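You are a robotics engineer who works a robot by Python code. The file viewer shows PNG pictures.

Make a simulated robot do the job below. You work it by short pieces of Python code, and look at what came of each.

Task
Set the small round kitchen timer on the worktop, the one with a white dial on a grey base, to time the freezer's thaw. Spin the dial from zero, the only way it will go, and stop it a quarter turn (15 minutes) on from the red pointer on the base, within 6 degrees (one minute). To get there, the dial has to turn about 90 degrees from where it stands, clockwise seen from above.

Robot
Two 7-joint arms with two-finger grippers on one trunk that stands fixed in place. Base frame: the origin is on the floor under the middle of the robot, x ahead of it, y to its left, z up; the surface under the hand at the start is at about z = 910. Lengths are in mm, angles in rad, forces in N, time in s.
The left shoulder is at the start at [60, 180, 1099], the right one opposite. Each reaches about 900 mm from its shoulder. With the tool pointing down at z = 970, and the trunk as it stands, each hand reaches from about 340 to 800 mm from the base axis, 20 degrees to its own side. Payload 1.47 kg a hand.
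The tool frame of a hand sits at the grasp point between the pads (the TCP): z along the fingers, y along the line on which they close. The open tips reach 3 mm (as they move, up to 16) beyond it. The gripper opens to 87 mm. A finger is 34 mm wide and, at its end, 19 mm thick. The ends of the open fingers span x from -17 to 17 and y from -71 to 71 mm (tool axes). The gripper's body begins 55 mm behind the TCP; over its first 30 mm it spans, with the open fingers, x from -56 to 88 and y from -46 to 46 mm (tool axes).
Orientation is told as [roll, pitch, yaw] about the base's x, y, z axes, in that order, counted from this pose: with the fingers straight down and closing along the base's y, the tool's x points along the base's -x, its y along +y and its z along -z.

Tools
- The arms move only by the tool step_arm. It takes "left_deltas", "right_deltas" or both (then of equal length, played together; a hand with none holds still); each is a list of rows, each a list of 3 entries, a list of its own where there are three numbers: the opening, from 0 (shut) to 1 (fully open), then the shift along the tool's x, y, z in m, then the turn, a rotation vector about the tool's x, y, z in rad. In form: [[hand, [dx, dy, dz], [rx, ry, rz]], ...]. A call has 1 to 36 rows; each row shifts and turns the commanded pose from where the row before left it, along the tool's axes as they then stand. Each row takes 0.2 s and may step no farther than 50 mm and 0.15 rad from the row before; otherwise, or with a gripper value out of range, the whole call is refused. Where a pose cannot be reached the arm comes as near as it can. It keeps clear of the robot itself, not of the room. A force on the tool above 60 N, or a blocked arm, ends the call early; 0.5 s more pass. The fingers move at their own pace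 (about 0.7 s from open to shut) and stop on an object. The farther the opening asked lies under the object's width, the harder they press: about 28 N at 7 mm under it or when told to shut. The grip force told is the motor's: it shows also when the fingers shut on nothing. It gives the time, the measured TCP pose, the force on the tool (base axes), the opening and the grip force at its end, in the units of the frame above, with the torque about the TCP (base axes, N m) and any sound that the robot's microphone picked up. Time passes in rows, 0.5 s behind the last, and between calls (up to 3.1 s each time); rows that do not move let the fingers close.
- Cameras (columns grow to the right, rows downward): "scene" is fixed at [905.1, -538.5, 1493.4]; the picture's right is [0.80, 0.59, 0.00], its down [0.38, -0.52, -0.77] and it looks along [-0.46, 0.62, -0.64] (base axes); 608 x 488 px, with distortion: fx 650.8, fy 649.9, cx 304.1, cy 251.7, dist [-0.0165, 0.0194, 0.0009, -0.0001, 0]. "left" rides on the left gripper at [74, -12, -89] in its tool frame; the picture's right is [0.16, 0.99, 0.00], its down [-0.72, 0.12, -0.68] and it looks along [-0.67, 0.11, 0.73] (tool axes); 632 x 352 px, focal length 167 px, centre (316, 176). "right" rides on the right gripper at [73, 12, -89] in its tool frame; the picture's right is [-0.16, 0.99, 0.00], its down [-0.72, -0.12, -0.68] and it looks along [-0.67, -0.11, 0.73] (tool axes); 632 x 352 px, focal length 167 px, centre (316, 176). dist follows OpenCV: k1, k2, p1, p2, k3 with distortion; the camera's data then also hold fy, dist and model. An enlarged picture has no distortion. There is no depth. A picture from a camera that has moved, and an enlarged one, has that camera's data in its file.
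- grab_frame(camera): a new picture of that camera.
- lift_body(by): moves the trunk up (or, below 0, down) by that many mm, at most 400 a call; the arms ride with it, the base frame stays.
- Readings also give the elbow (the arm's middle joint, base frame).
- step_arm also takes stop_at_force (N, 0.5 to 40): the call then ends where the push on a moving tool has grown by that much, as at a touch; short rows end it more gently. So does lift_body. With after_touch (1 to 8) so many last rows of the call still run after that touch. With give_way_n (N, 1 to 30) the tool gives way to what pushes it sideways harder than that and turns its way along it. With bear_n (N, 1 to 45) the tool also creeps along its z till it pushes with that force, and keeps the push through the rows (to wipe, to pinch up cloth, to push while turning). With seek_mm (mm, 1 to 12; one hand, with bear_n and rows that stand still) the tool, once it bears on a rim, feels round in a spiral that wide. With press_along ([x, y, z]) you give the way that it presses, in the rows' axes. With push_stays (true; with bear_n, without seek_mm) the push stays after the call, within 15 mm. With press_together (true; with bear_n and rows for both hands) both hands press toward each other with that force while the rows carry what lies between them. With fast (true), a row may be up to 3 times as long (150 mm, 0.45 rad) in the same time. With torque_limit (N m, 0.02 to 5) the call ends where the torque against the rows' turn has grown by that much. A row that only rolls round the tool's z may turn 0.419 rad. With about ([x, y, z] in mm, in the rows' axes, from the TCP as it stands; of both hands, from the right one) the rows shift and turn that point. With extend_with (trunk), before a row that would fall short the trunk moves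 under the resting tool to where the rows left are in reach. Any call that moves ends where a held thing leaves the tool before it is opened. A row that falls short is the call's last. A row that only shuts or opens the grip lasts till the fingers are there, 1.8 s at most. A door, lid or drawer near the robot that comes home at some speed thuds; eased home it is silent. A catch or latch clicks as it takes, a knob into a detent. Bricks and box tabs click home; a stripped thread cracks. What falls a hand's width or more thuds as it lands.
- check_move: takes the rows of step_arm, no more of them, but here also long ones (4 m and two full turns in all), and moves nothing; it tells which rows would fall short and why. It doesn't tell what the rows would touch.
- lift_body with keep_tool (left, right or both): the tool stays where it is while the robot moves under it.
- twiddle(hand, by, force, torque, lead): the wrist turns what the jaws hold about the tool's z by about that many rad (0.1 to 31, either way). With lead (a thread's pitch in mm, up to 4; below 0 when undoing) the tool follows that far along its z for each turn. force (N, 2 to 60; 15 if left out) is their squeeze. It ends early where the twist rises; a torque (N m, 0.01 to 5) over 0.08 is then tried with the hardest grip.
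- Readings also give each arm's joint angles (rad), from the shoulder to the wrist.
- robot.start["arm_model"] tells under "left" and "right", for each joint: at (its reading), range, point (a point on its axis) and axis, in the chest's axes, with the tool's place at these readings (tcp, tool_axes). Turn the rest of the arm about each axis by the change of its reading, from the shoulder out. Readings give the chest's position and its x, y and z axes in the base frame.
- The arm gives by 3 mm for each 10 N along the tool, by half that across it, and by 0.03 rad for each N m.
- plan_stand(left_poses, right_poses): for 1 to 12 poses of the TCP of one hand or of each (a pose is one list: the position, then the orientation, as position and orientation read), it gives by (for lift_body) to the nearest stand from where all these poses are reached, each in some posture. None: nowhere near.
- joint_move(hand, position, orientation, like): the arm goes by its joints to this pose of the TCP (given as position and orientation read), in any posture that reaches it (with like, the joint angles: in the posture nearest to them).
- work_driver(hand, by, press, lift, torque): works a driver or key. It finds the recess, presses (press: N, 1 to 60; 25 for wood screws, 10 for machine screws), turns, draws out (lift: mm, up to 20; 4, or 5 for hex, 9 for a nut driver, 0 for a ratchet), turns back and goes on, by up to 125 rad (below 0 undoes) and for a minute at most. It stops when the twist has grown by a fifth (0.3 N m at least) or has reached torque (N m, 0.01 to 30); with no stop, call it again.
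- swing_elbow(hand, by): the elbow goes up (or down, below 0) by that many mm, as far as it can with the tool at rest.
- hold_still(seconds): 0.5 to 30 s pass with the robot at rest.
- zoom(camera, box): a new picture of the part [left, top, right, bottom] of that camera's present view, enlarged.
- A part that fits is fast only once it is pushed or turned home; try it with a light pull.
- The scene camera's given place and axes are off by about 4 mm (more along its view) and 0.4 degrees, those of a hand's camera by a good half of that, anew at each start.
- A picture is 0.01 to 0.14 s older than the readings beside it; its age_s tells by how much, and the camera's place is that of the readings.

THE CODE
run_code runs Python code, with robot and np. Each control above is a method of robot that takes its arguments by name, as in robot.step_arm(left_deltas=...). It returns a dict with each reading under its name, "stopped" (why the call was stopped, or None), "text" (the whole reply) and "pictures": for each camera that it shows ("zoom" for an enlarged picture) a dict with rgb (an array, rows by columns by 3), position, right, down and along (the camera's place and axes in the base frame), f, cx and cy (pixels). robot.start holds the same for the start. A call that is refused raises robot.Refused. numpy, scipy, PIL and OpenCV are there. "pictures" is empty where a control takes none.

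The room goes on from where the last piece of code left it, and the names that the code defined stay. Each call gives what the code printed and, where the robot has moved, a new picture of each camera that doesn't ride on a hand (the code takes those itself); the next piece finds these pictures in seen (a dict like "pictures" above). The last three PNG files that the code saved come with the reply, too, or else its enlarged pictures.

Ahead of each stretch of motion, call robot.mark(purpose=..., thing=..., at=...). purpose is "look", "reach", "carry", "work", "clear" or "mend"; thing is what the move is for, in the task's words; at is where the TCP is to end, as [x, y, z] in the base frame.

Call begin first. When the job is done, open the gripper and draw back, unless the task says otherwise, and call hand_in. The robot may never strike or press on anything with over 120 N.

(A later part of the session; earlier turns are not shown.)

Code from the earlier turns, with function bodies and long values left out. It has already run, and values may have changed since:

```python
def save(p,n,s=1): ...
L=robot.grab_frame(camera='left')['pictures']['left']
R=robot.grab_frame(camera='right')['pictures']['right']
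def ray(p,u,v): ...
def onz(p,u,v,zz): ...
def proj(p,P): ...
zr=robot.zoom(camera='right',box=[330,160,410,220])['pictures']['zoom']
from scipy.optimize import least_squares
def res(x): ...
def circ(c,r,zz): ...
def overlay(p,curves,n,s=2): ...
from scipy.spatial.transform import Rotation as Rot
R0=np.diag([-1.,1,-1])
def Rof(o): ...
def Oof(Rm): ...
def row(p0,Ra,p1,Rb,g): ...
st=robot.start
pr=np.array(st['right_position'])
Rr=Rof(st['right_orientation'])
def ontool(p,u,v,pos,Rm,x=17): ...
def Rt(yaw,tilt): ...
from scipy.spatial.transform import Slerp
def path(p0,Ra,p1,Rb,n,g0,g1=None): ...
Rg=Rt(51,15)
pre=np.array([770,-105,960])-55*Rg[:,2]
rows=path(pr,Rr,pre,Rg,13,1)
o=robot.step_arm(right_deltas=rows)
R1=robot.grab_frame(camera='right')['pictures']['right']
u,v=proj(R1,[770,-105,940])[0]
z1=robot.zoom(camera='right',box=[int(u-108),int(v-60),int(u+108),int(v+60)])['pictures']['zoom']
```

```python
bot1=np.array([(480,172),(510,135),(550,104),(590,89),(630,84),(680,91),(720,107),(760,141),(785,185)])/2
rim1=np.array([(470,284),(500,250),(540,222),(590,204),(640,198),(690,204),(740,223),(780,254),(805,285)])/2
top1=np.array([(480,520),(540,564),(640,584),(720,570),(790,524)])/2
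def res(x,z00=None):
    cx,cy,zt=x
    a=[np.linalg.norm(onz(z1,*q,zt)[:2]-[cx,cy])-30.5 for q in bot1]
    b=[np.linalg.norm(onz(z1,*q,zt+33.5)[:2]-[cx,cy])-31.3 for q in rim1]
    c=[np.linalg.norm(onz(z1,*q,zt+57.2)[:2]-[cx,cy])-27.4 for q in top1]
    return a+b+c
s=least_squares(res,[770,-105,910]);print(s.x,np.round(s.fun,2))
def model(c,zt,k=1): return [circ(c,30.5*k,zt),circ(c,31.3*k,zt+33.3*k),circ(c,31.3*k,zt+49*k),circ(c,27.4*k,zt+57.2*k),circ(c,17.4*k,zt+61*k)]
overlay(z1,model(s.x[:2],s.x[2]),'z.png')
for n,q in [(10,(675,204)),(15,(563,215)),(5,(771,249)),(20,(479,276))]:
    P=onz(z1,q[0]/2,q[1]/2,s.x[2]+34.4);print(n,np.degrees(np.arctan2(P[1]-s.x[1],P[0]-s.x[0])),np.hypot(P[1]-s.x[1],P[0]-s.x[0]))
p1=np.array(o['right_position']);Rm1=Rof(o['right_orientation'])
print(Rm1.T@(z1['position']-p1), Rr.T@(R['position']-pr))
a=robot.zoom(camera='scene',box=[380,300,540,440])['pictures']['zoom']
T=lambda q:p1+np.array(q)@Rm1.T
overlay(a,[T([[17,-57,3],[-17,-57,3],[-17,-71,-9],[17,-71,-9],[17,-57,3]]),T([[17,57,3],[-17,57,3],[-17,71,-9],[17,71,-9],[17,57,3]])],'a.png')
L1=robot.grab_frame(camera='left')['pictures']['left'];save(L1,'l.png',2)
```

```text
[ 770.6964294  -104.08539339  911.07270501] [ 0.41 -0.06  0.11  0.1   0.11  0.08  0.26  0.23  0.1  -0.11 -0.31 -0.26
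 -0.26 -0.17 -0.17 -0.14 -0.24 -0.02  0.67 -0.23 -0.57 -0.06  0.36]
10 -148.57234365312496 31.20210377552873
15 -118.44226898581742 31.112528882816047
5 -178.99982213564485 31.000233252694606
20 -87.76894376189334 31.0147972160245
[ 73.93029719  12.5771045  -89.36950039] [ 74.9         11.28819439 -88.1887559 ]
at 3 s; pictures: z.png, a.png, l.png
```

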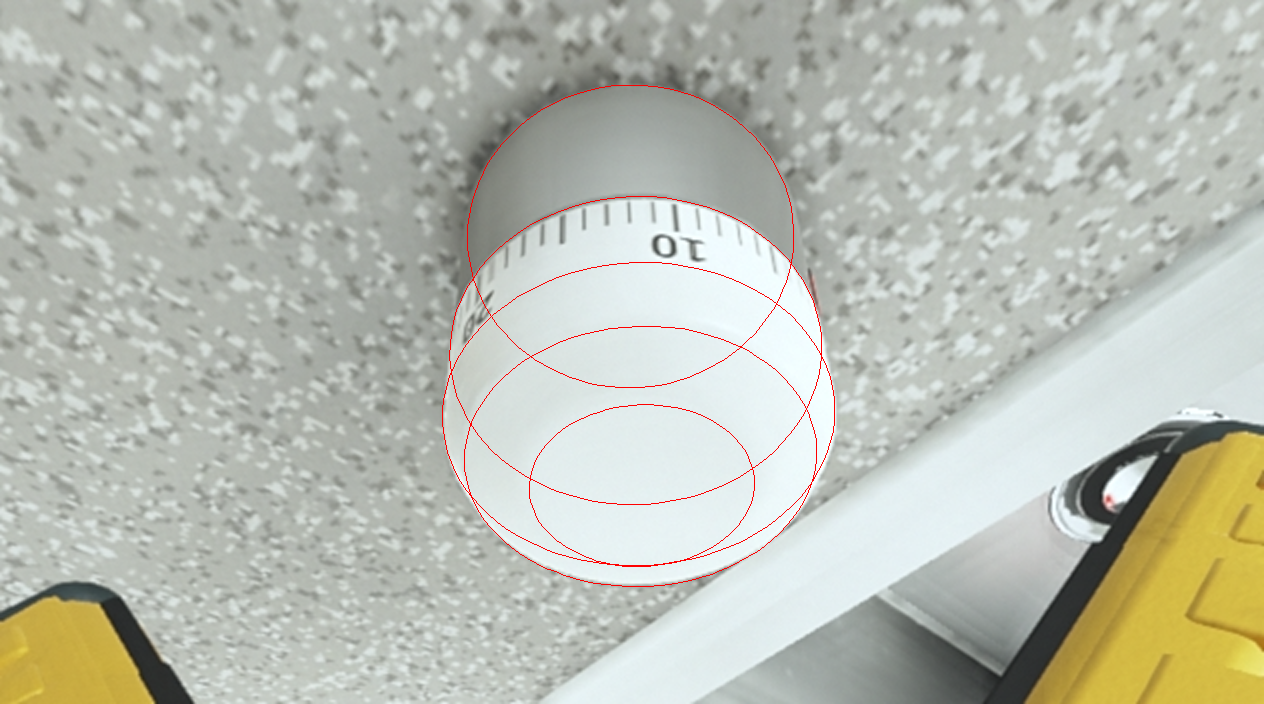

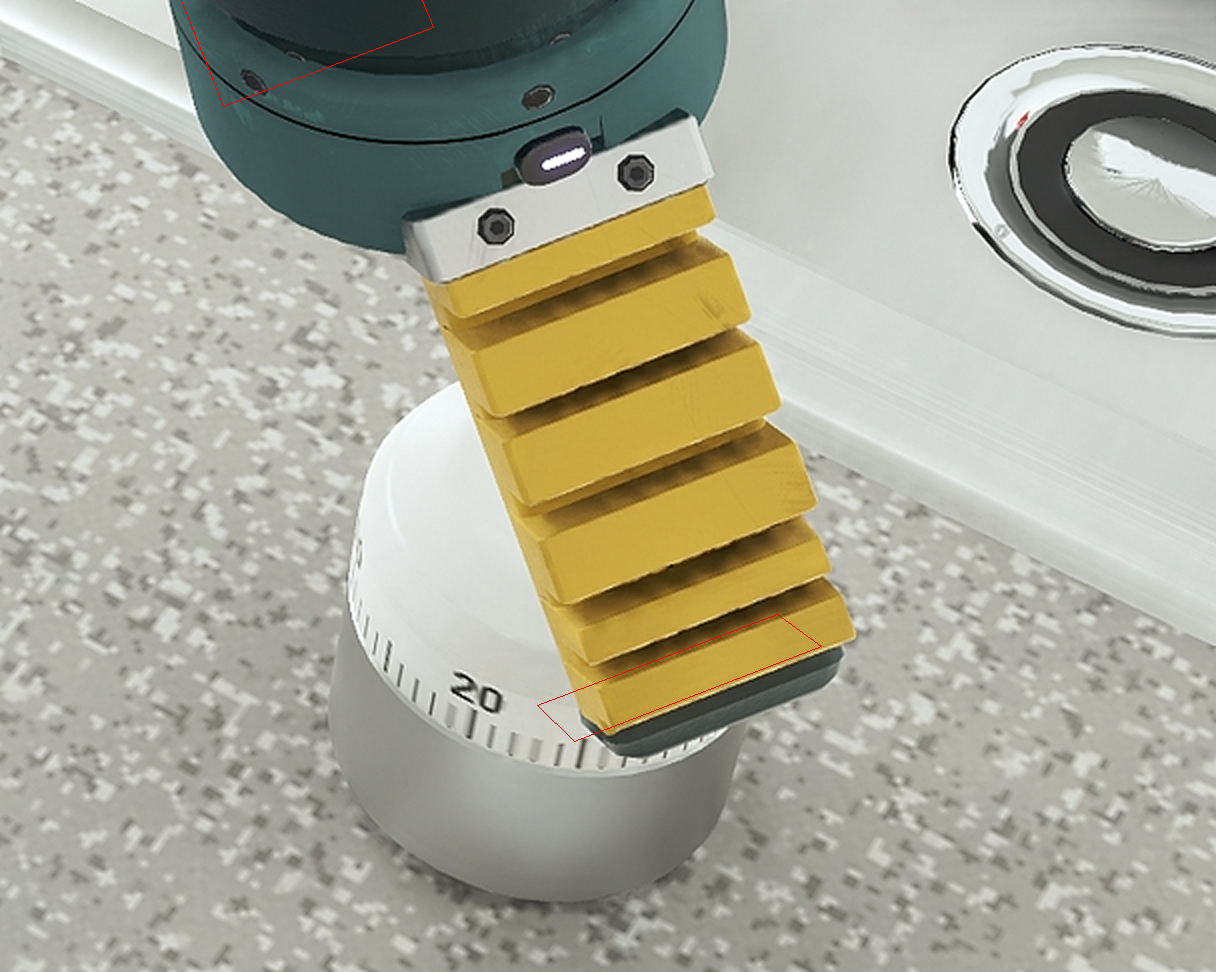

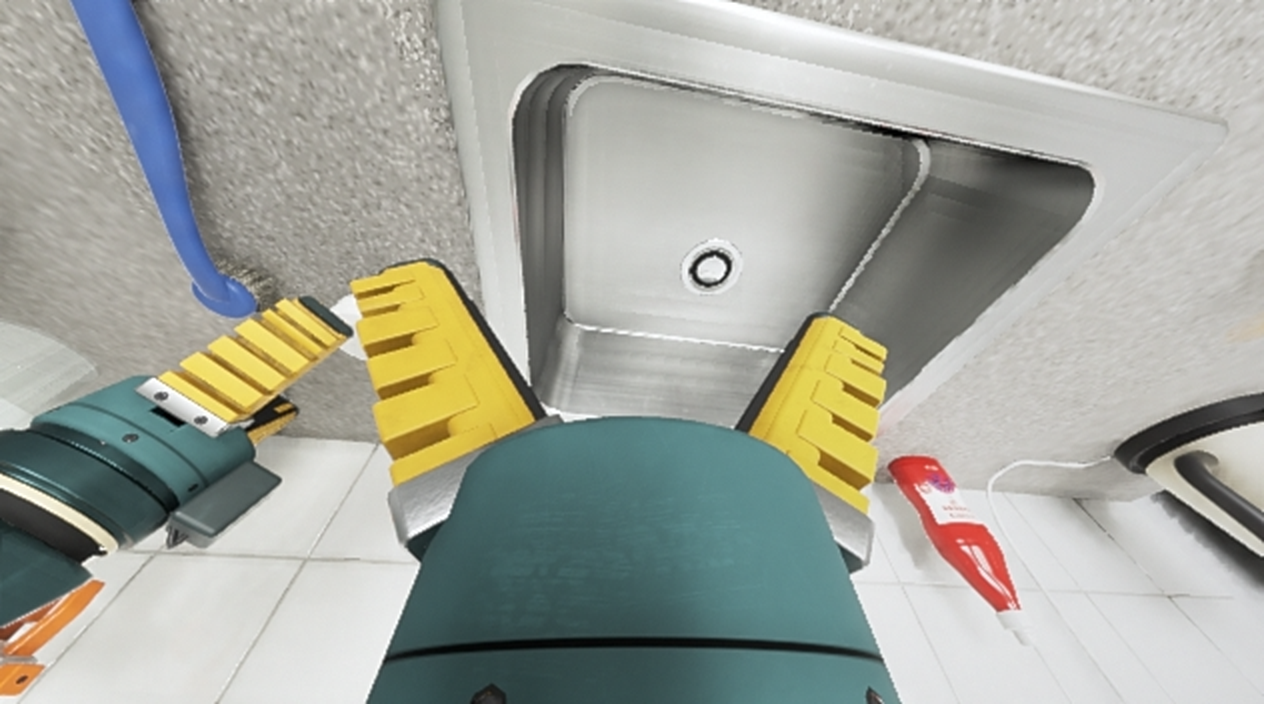

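```python
G=np.array([769.7,-103.0,959.0])
rows=path(p1,Rm1,G,Rg,5,1,0.95)+[[0.55,[0,0,0],[0,0,0]]]*2
robot.mark(purpose='reach',thing='kitchen timer dial',at=G.tolist())
o=robot.step_arm(right_deltas=rows)
def show(o):
    print({k:v for k,v in o.items() if k.startswith('right') or k in('t','stopped')});print([l for l in o['text'].split('\n') if not l.startswith(('left','right_','chest','trunk'))])
show(o)
def look():
    Rr_=robot.grab_frame(camera='right')['pictures']['right']
    u,v=proj(Rr_,[770,-103,940])[0]
    zz=robot.zoom(camera='right',box=[int(u-126),int(v-70),int(u+126),int(v+70)])['pictures']['zoom'];save(zz,'z.png',2)
    a=robot.zoom(camera='scene',box=[403,340,503,440])['pictures']['zoom'];save(a,'a.png',2)
    return zz,a
z2,a2=look()
```

```text
{'stopped': None, 't': 5.4, 'right_position': [769.7, -103.4, 958.9], 'right_orientation': [0.004, -0.262, 0.887], 'right_ft_force': [-0.3, 0.3, 0.0], 'right_mean force': [-0.48, 0.13, -0.32], 'right_ft_torque': [0.0, -0.02, -0.01], 'right_gripper_width': 59.1, 'right_gripper_force': 26.6, 'right_joint angles': [0.012, 1.194, 0.258, 0.717, -0.435, 1.122, -0.682], 'right_elbow': [411.8, -209.2, 1194.0], "right joints allow a turn about the tool's z of": [4.014, -2.443]}
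['t: 5.4', "right joints allow a turn about the tool's z of: [4.014, -2.443]"]
at 5 s; pictures: scene, z.png, a.png
```

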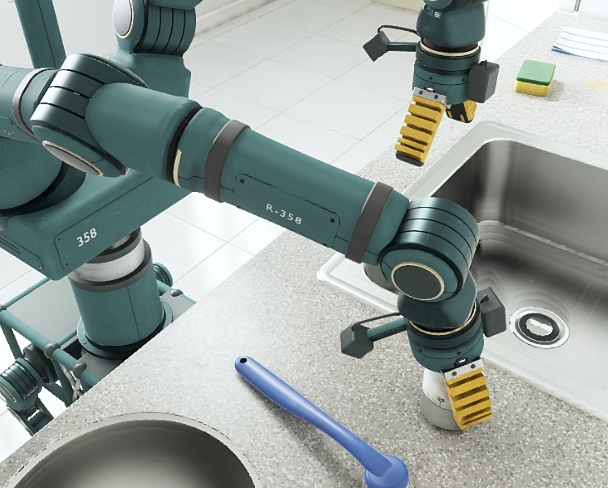

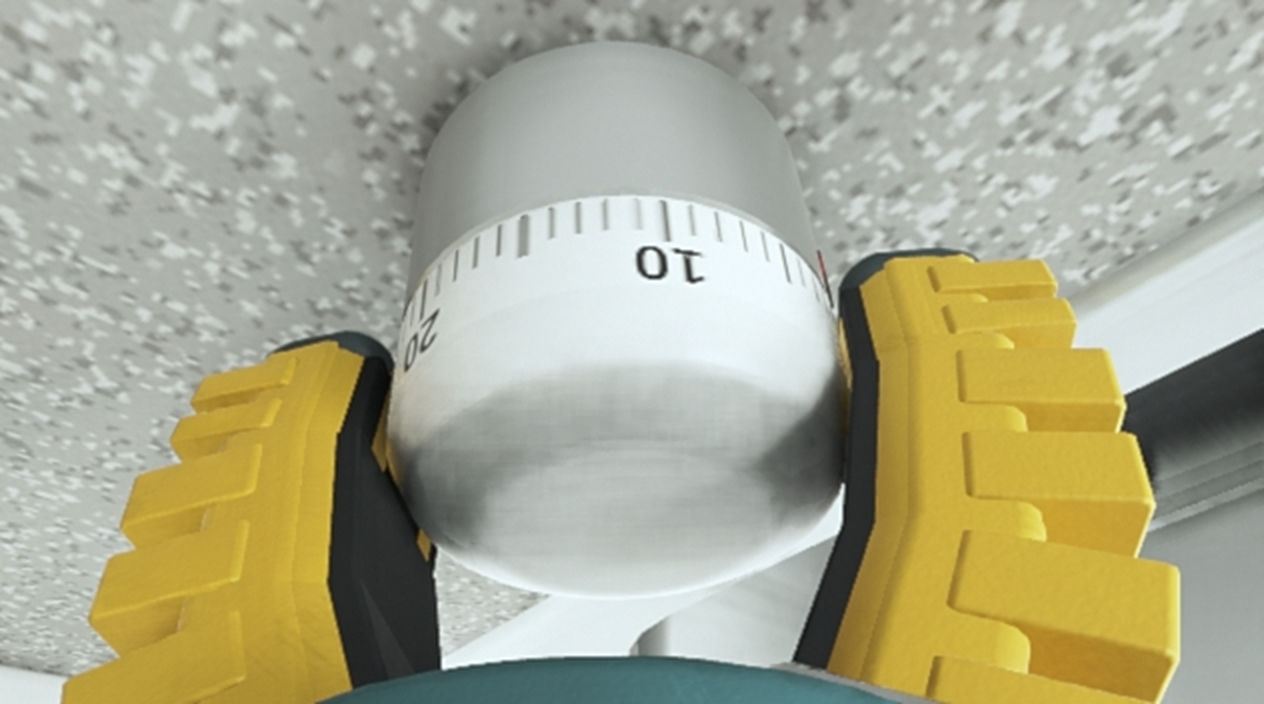

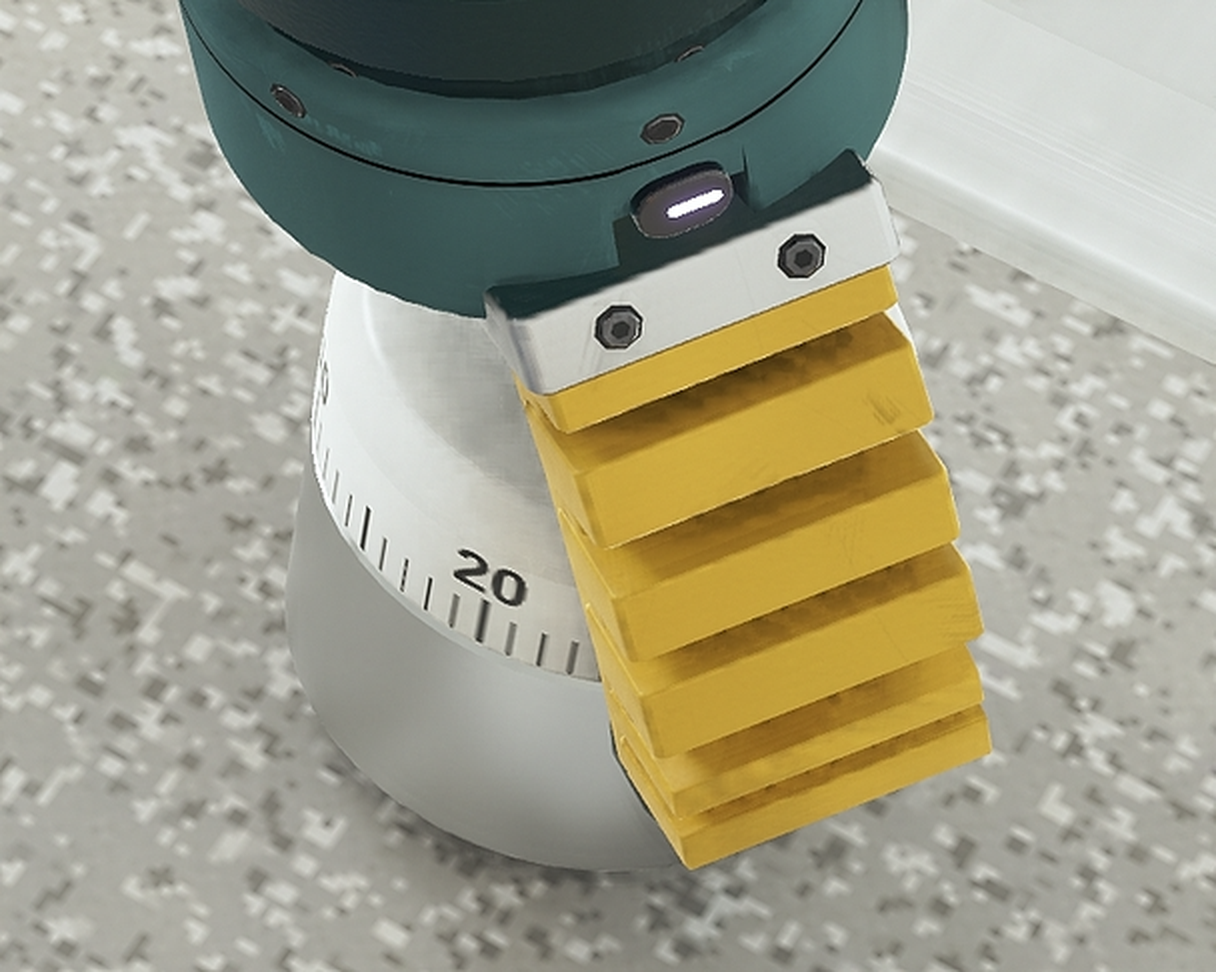

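```python
p2=np.array(o['right_position']);Rm2=Rof(o['right_orientation'])
for q in [(860,288),(878,360),(873,525),(365,358),(337,436),(329,582)]:
    t_=ontool(z2,q[0]/2,q[1]/2,p2,Rm2,16.5);print(q,t_.round(1),(p2+Rm2@t_).round(1))
for q in [(842,290),(388,368)]:
    t_=ontool(z2,q[0]/2,q[1]/2,p2,Rm2,16.5);print(q,t_.round(1),(p2+Rm2@t_).round(1))
Rr_=robot.grab_frame(camera='right')['pictures']['right']
for nm,y in (('a',32),('b',-32)):
    u,v=proj(Rr_,p2+Rm2@np.array([8,y,5]))[0]
    save(robot.zoom(camera='right',box=[int(u-53),int(v-30),int(u+53),int(v+30)])['pictures']['zoom'],nm+'.png',2)
```

```text
(860, 288) [16.5 30.9  8.3] [737.  -94.6 946.7]
(878, 360) [16.5 29.8 -7.7] [735.3 -98.5 962.2]
(873, 525) [ 16.5  24.  -33.3] [ 735.7 -107.4  986.8]
(365, 358) [ 16.5 -35.    8.2] [ 788.1 -136.2  946.6]
(337, 436) [ 16.5 -34.3  -8.8] [ 784.8 -139.2  963. ]
(329, 582) [ 16.5 -28.5 -32.8] [ 776.5 -140.4  986.2]
(842, 290) [16.5 28.7  8.5] [738.8 -96.  946.6]
(388, 368) [ 16.5 -31.    4.9] [ 784.4 -134.3  949.8]
at 5 s; pictures: a.png, b.png
```

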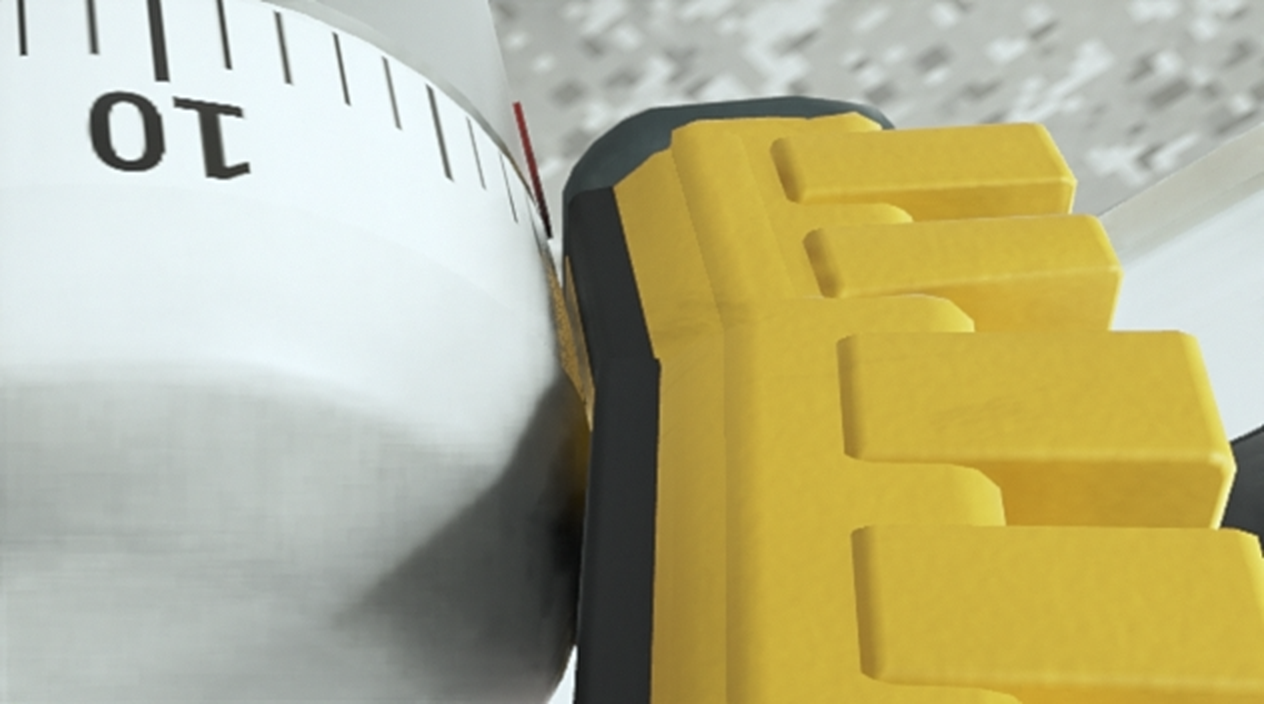

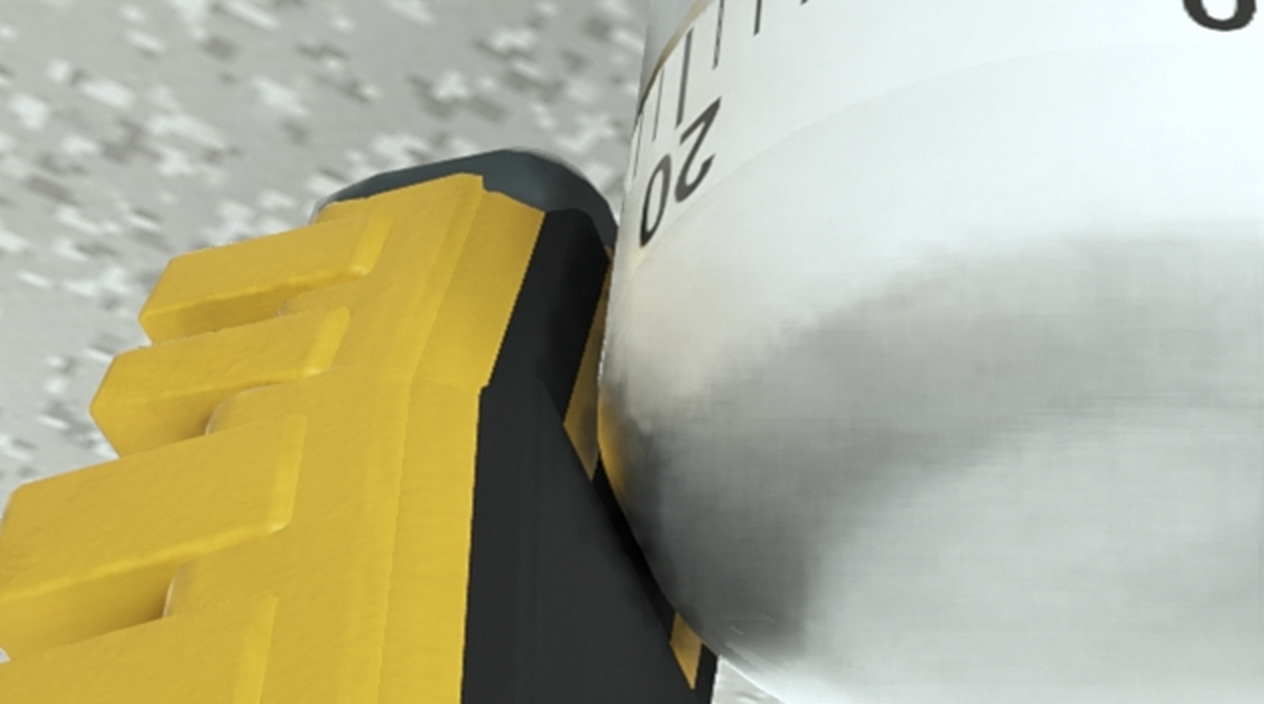

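```python
dn=Rg.T@np.array([0,0,-1.])
def tr(deg,dz=0): return [0.55,(dn*dz/1000).tolist(),(dn*np.radians(deg)).tolist()]
robot.mark(purpose='work',thing='kitchen timer dial',at=[769.7,-103.0,958.0])
o=robot.step_arm(right_deltas=[tr(0,2),tr(0,1.8),tr(3),tr(6),tr(7),tr(6)],torque_limit=0.8);show(o)
z3,a3=look()
```

```text
{'stopped': None, 't': 7.0, 'right_position': [769.6, -103.3, 958.5], 'right_orientation': [0.002, -0.269, 0.51], 'right_ft_force': [0.7, -0.4, 4.4], 'right_ft_torque': [0.1, 0.1, 0.02], 'right_gripper_width': 59.9, 'right_gripper_force': 26.3, 'right_joint angles': [-0.04, 1.134, 0.14, 0.843, -0.426, 0.988, -0.26], 'right_elbow': [404.9, -204.0, 1218.3], "right joints allow a turn about the tool's z of": [3.665, -2.967]}
['t: 7.0', "right joints allow a turn about the tool's z of: [3.665, -2.967]"]
at 7 s; pictures: scene, z.png, a.png
```

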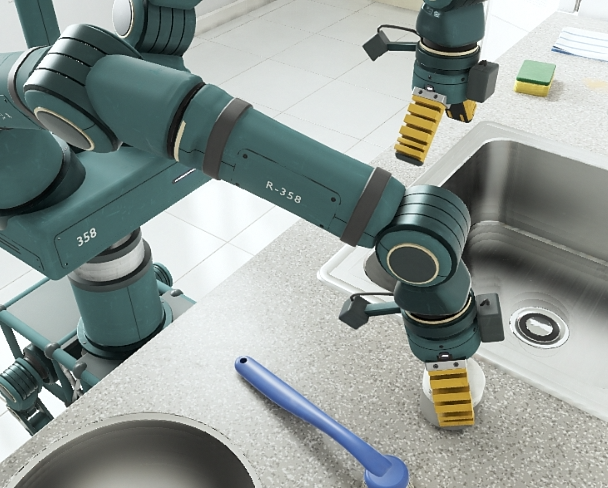

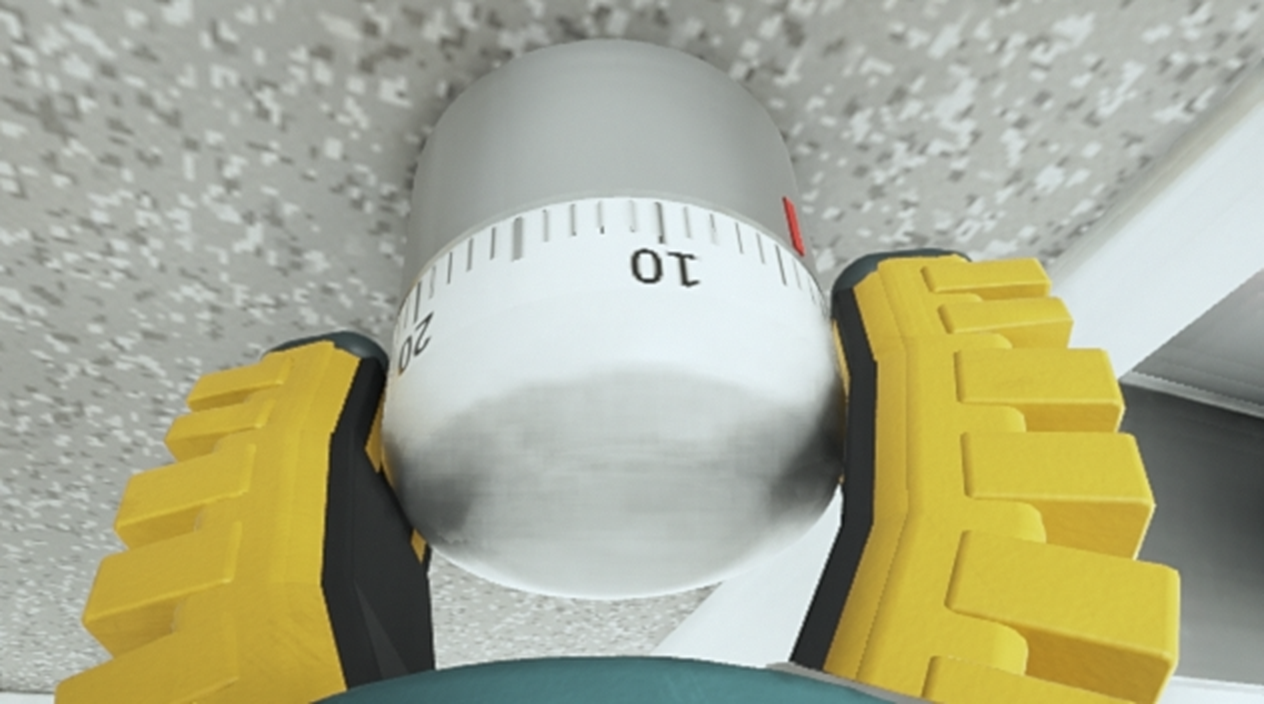

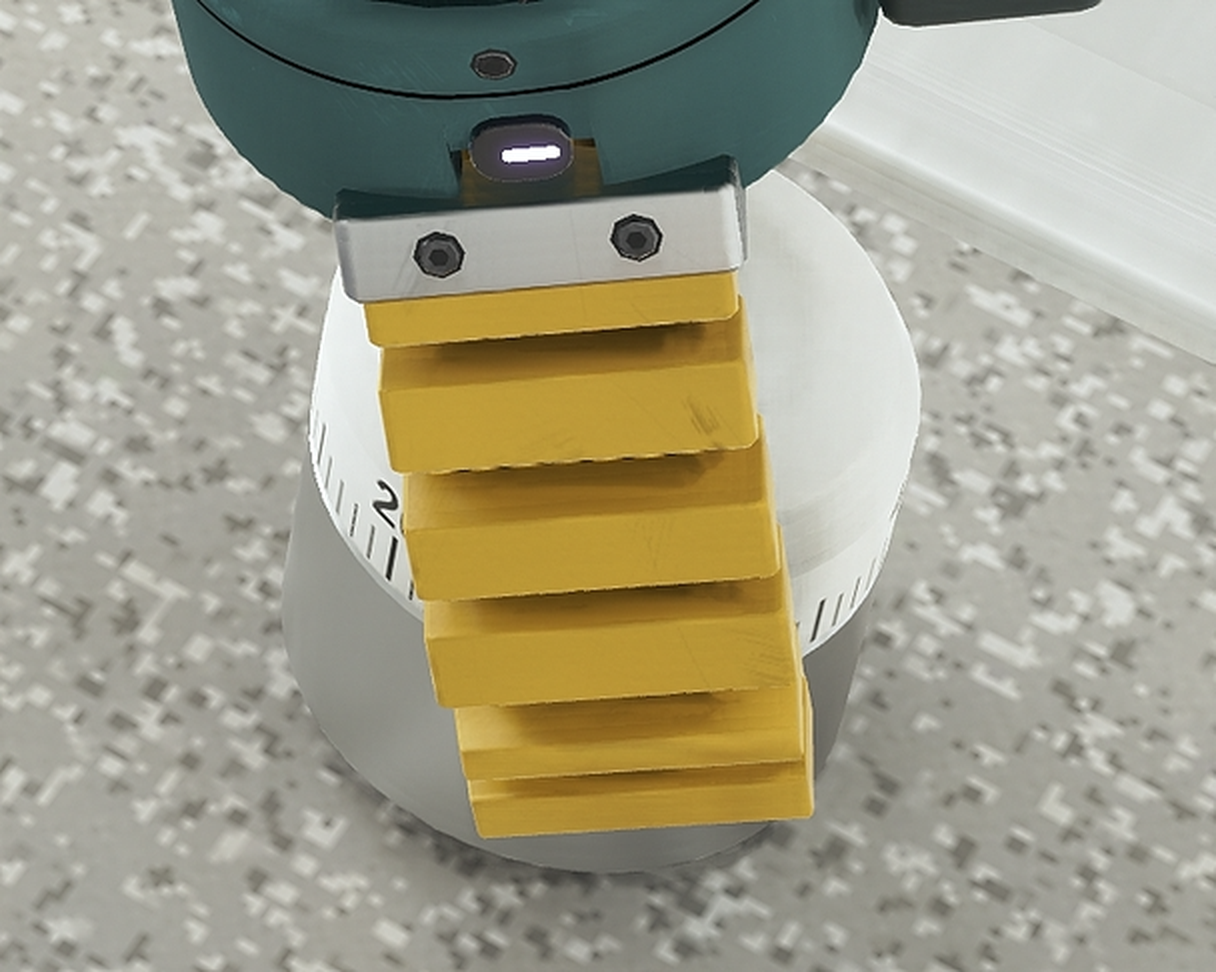

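```python
o=robot.step_arm(right_deltas=[tr(4,1.0),tr(7,0.5)]+[tr(8)]*6+[tr(6),tr(3)],torque_limit=0.8);show(o)
z4,a4=look()
```

```text
{'stopped': None, 't': 9.3, 'right_position': [770.4, -102.4, 957.5], 'right_orientation': [0.011, -0.265, -0.684], 'right_ft_force': [-1.4, -0.7, 6.8], 'right_ft_torque': [0.04, 0.0, 0.02], 'right_gripper_width': 59.9, 'right_gripper_force': 26.1, 'right_joint angles': [-0.257, 1.222, -0.25, 0.735, -0.34, 1.089, 0.972], 'right_elbow': [404.6, -134.1, 1213.8], "right joints allow a turn about the tool's z of": [2.269, -4.189]}
['t: 9.3', "right joints allow a turn about the tool's z of: [2.269, -4.189]"]
at 9 s; pictures: scene, z.png, a.png
```

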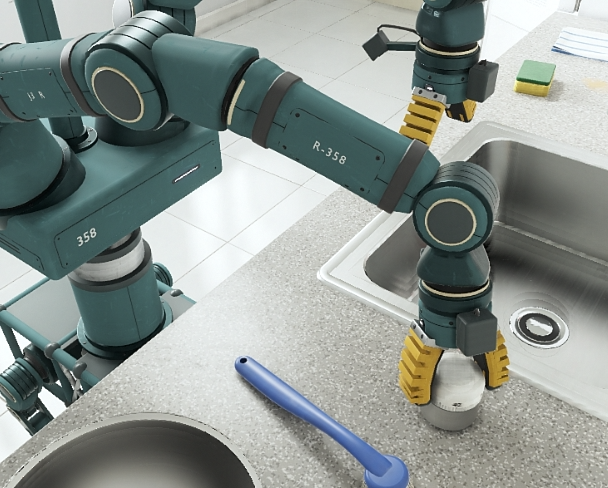

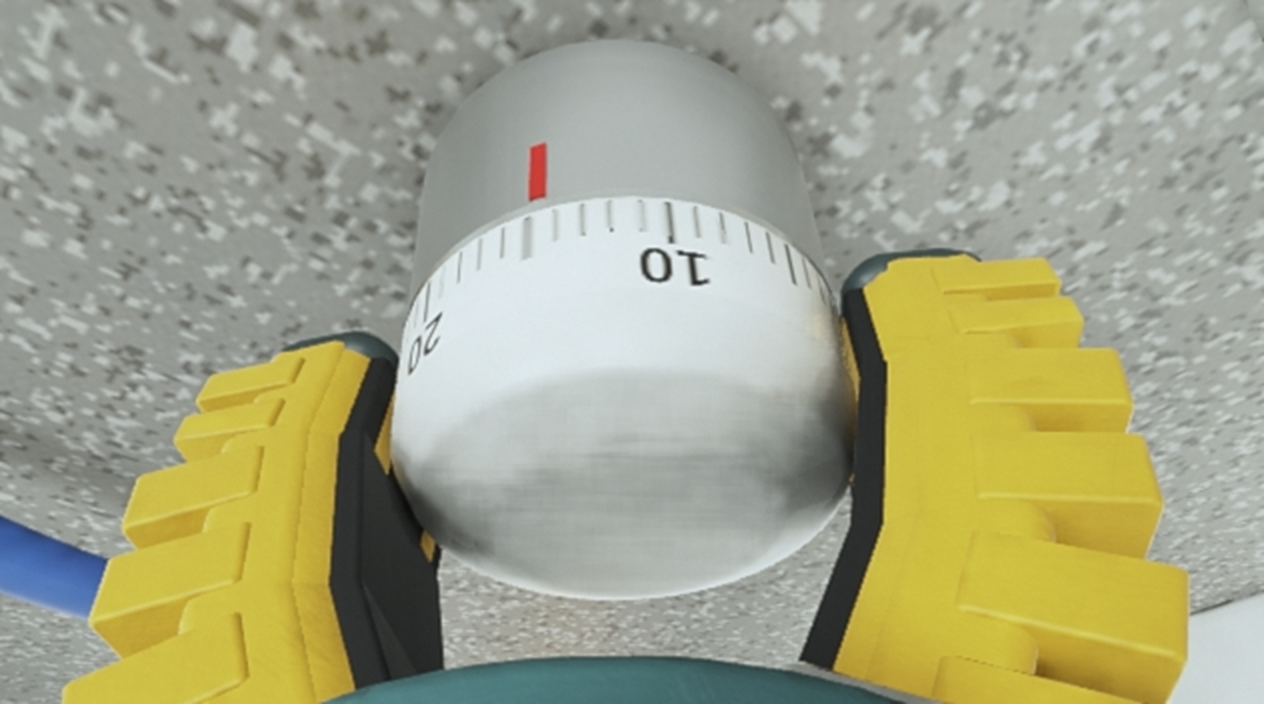

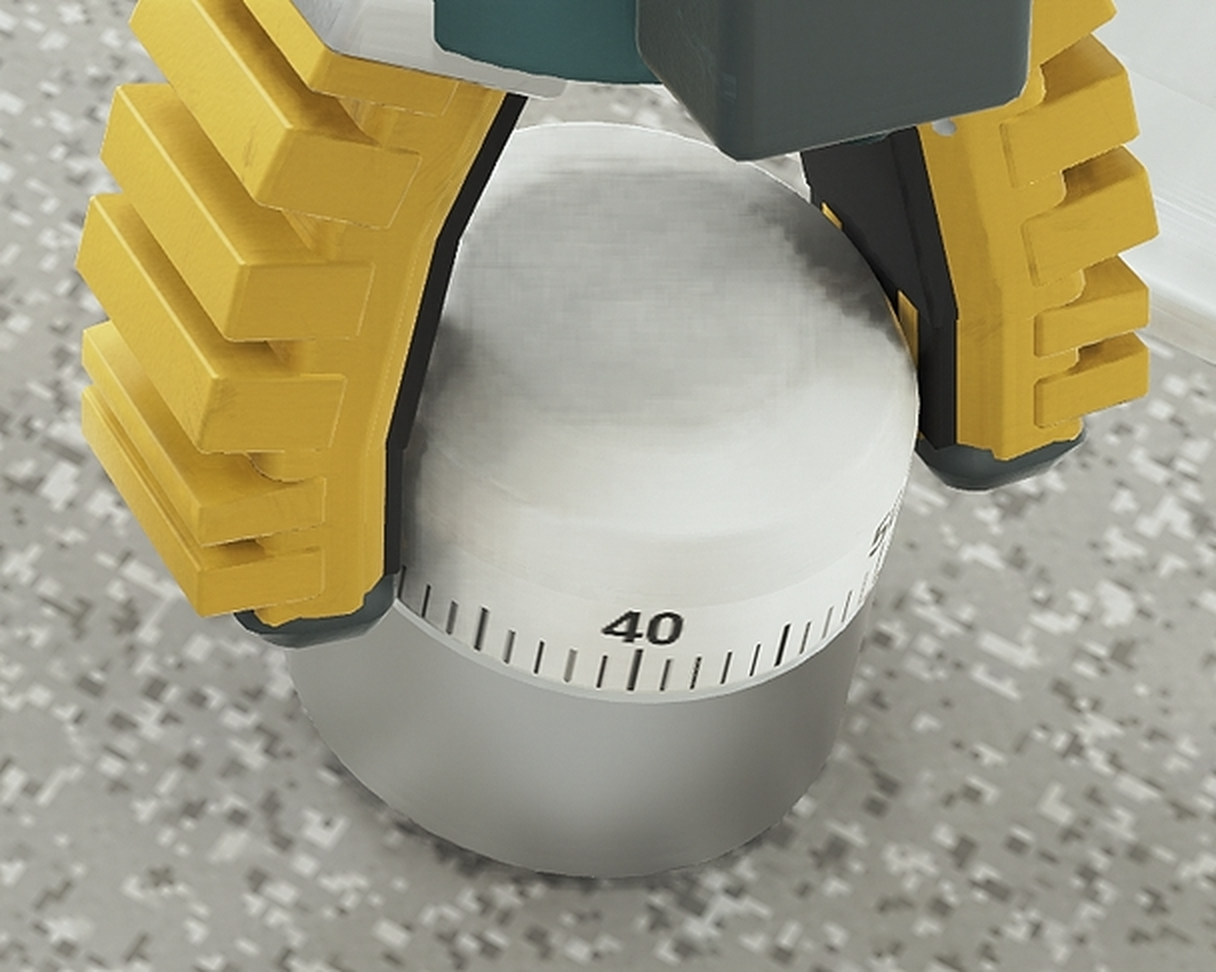

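```python
o=robot.step_arm(right_deltas=[tr(2.3)]);show(o)
z5,a5=look()
```

```text
{'stopped': None, 't': 9.8, 'right_position': [770.5, -102.3, 957.5], 'right_orientation': [0.009, -0.263, -0.72], 'right_ft_force': [-0.5, -1.5, 7.3], 'right_ft_torque': [0.13, -0.1, 0.02], 'right_gripper_width': 59.9, 'right_gripper_force': 26.1, 'right_joint angles': [-0.26, 1.232, -0.258, 0.716, -0.335, 1.107, 1.004], 'right_elbow': [404.6, -136.0, 1208.9], "right joints allow a turn about the tool's z of": [2.094, -4.189]}
['t: 9.8', "right joints allow a turn about the tool's z of: [2.094, -4.189]"]
at 10 s; pictures: scene, z.png, a.png
```

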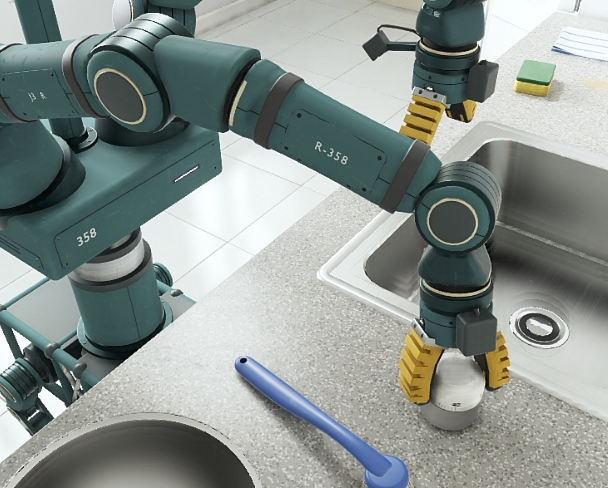

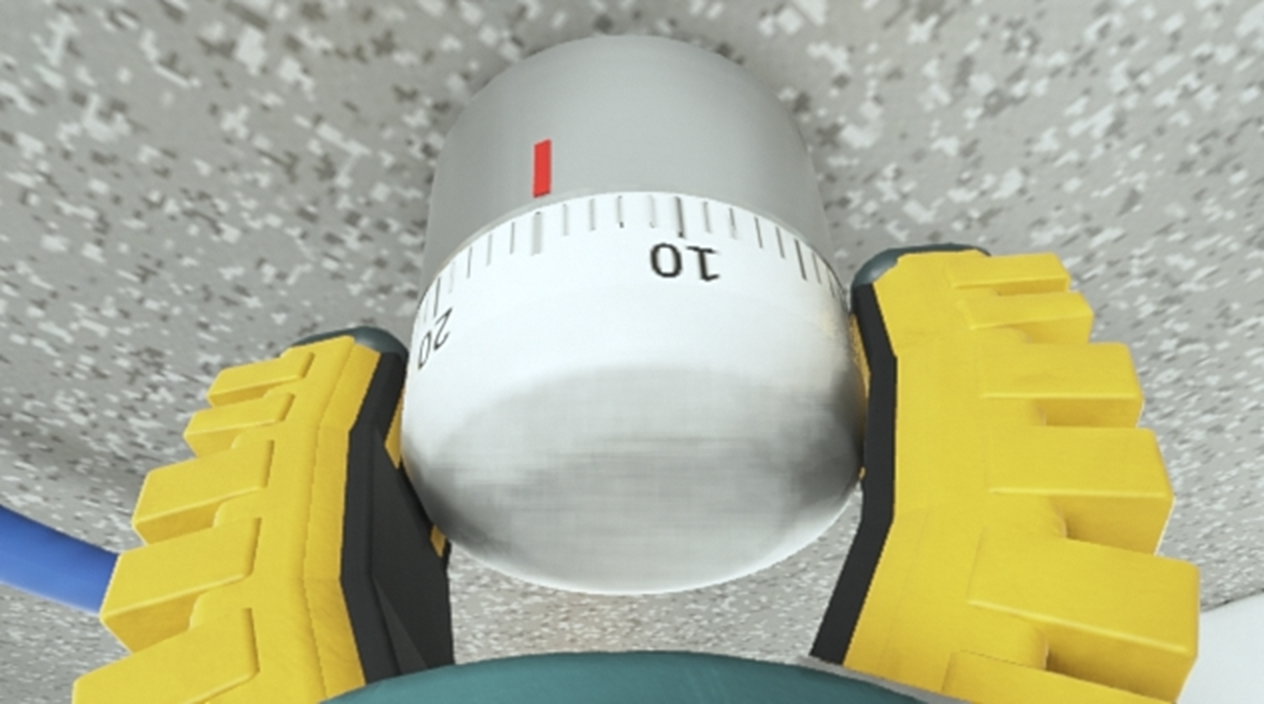

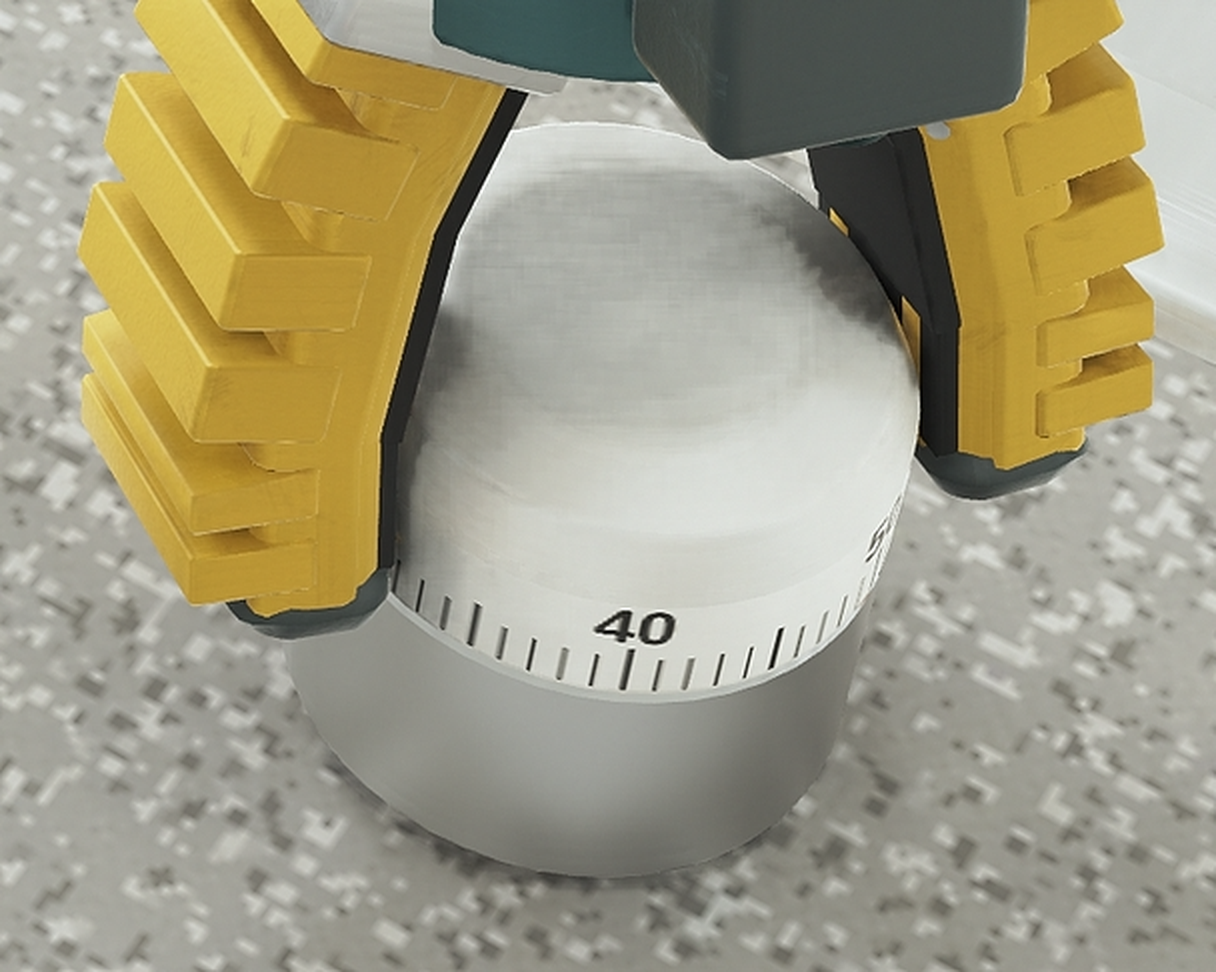

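```python
p5=np.array(o['right_position']);Rm5=Rof(o['right_orientation'])
E=np.array([740,-112,1065.])
rows=[[1.0,[0,0,0],[0,0,0]]]+path(p5-[0,0,3],Rm5,E,Rm5,7,1)
print(robot.check_move(right_deltas=rows)['text'])
robot.mark(purpose='clear',thing='kitchen timer dial',at=E.tolist())
o=robot.step_arm(right_deltas=rows);show(o)
Rr_=robot.grab_frame(camera='right')['pictures']['right']
u,v=proj(Rr_,[765,-100,942])[0]
save(robot.zoom(camera='right',box=[int(u-62),int(v-35),int(u+62),int(v+35)])['pictures']['zoom'],'z.png',2)
save(robot.zoom(camera='scene',box=[403,340,503,440])['pictures']['zoom'],'a.png',2)
```

```text
every row is in reach
{'stopped': None, 't': 12.6, 'right_position': [740.2, -112.9, 1063.5], 'right_orientation': [0.001, -0.261, -0.718], 'right_ft_force': [-0.2, 0.1, 0.1], 'right_ft_torque': [-0.02, -0.01, -0.01], 'right_gripper_width': 87.1, 'right_gripper_force': 0.1, 'right_joint angles': [-0.333, 1.009, -0.274, 0.86, -0.34, 1.201, 0.988], 'right_elbow': [373.1, -145.9, 1286.5], "right joints allow a turn about the tool's z of": [2.269, -4.189]}
['t: 12.6', "right joints allow a turn about the tool's z of: [2.269, -4.189]"]
at 13 s; pictures: scene, z.png, a.png
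```

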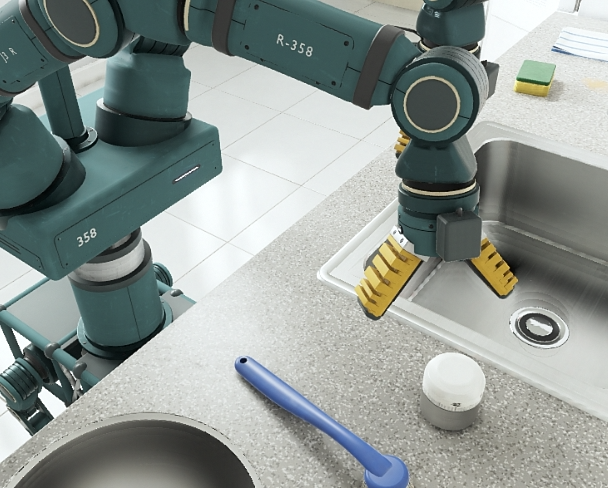

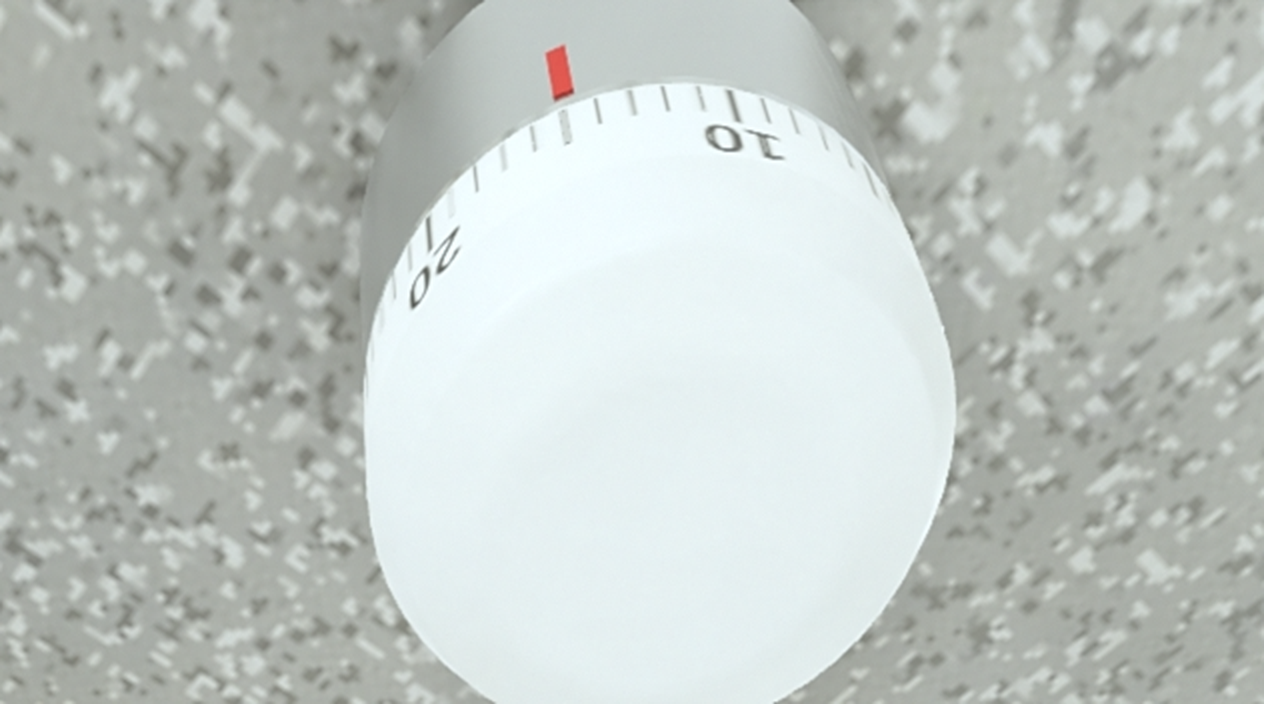

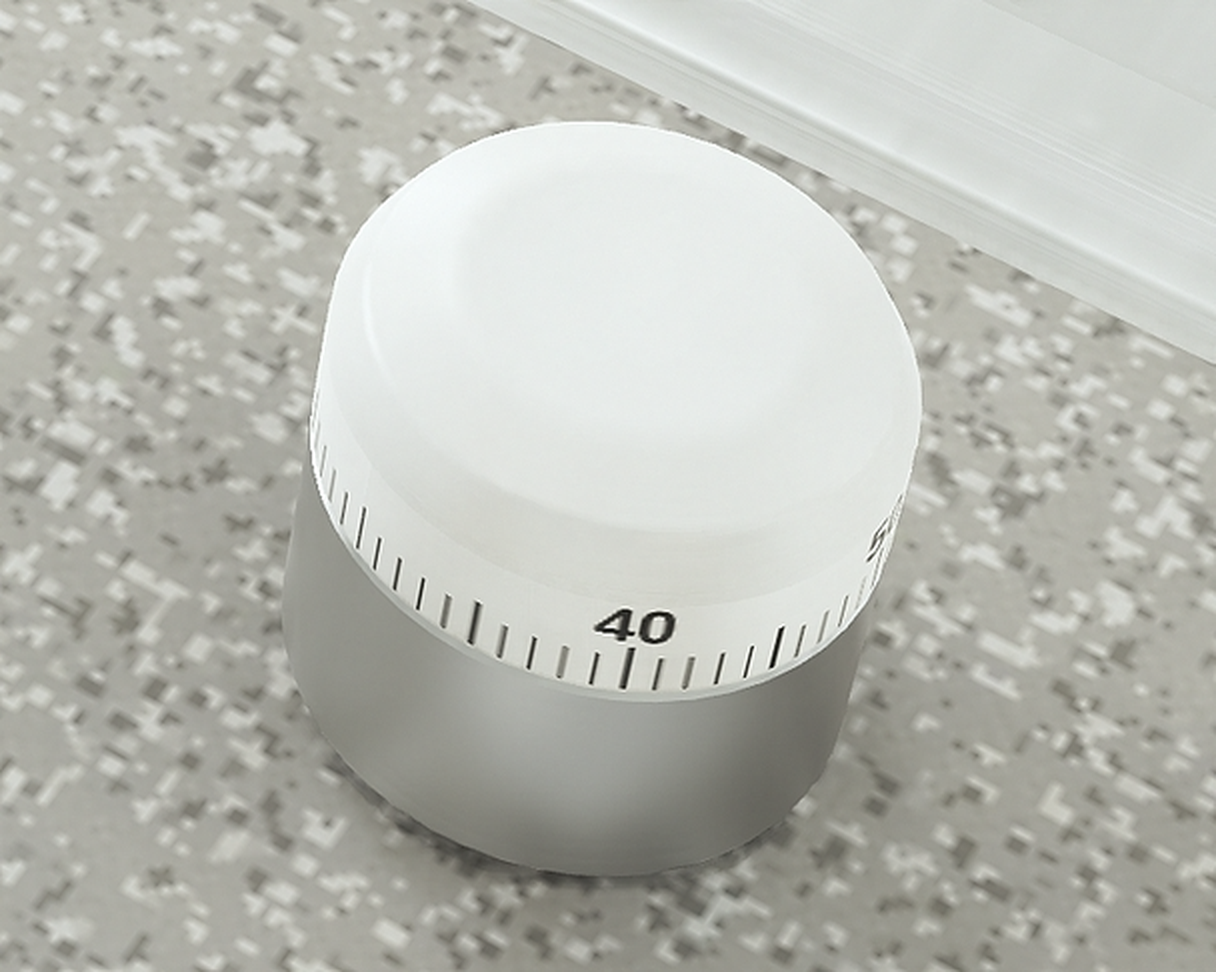

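Request:
hand_in()

```text
Handed in.
```

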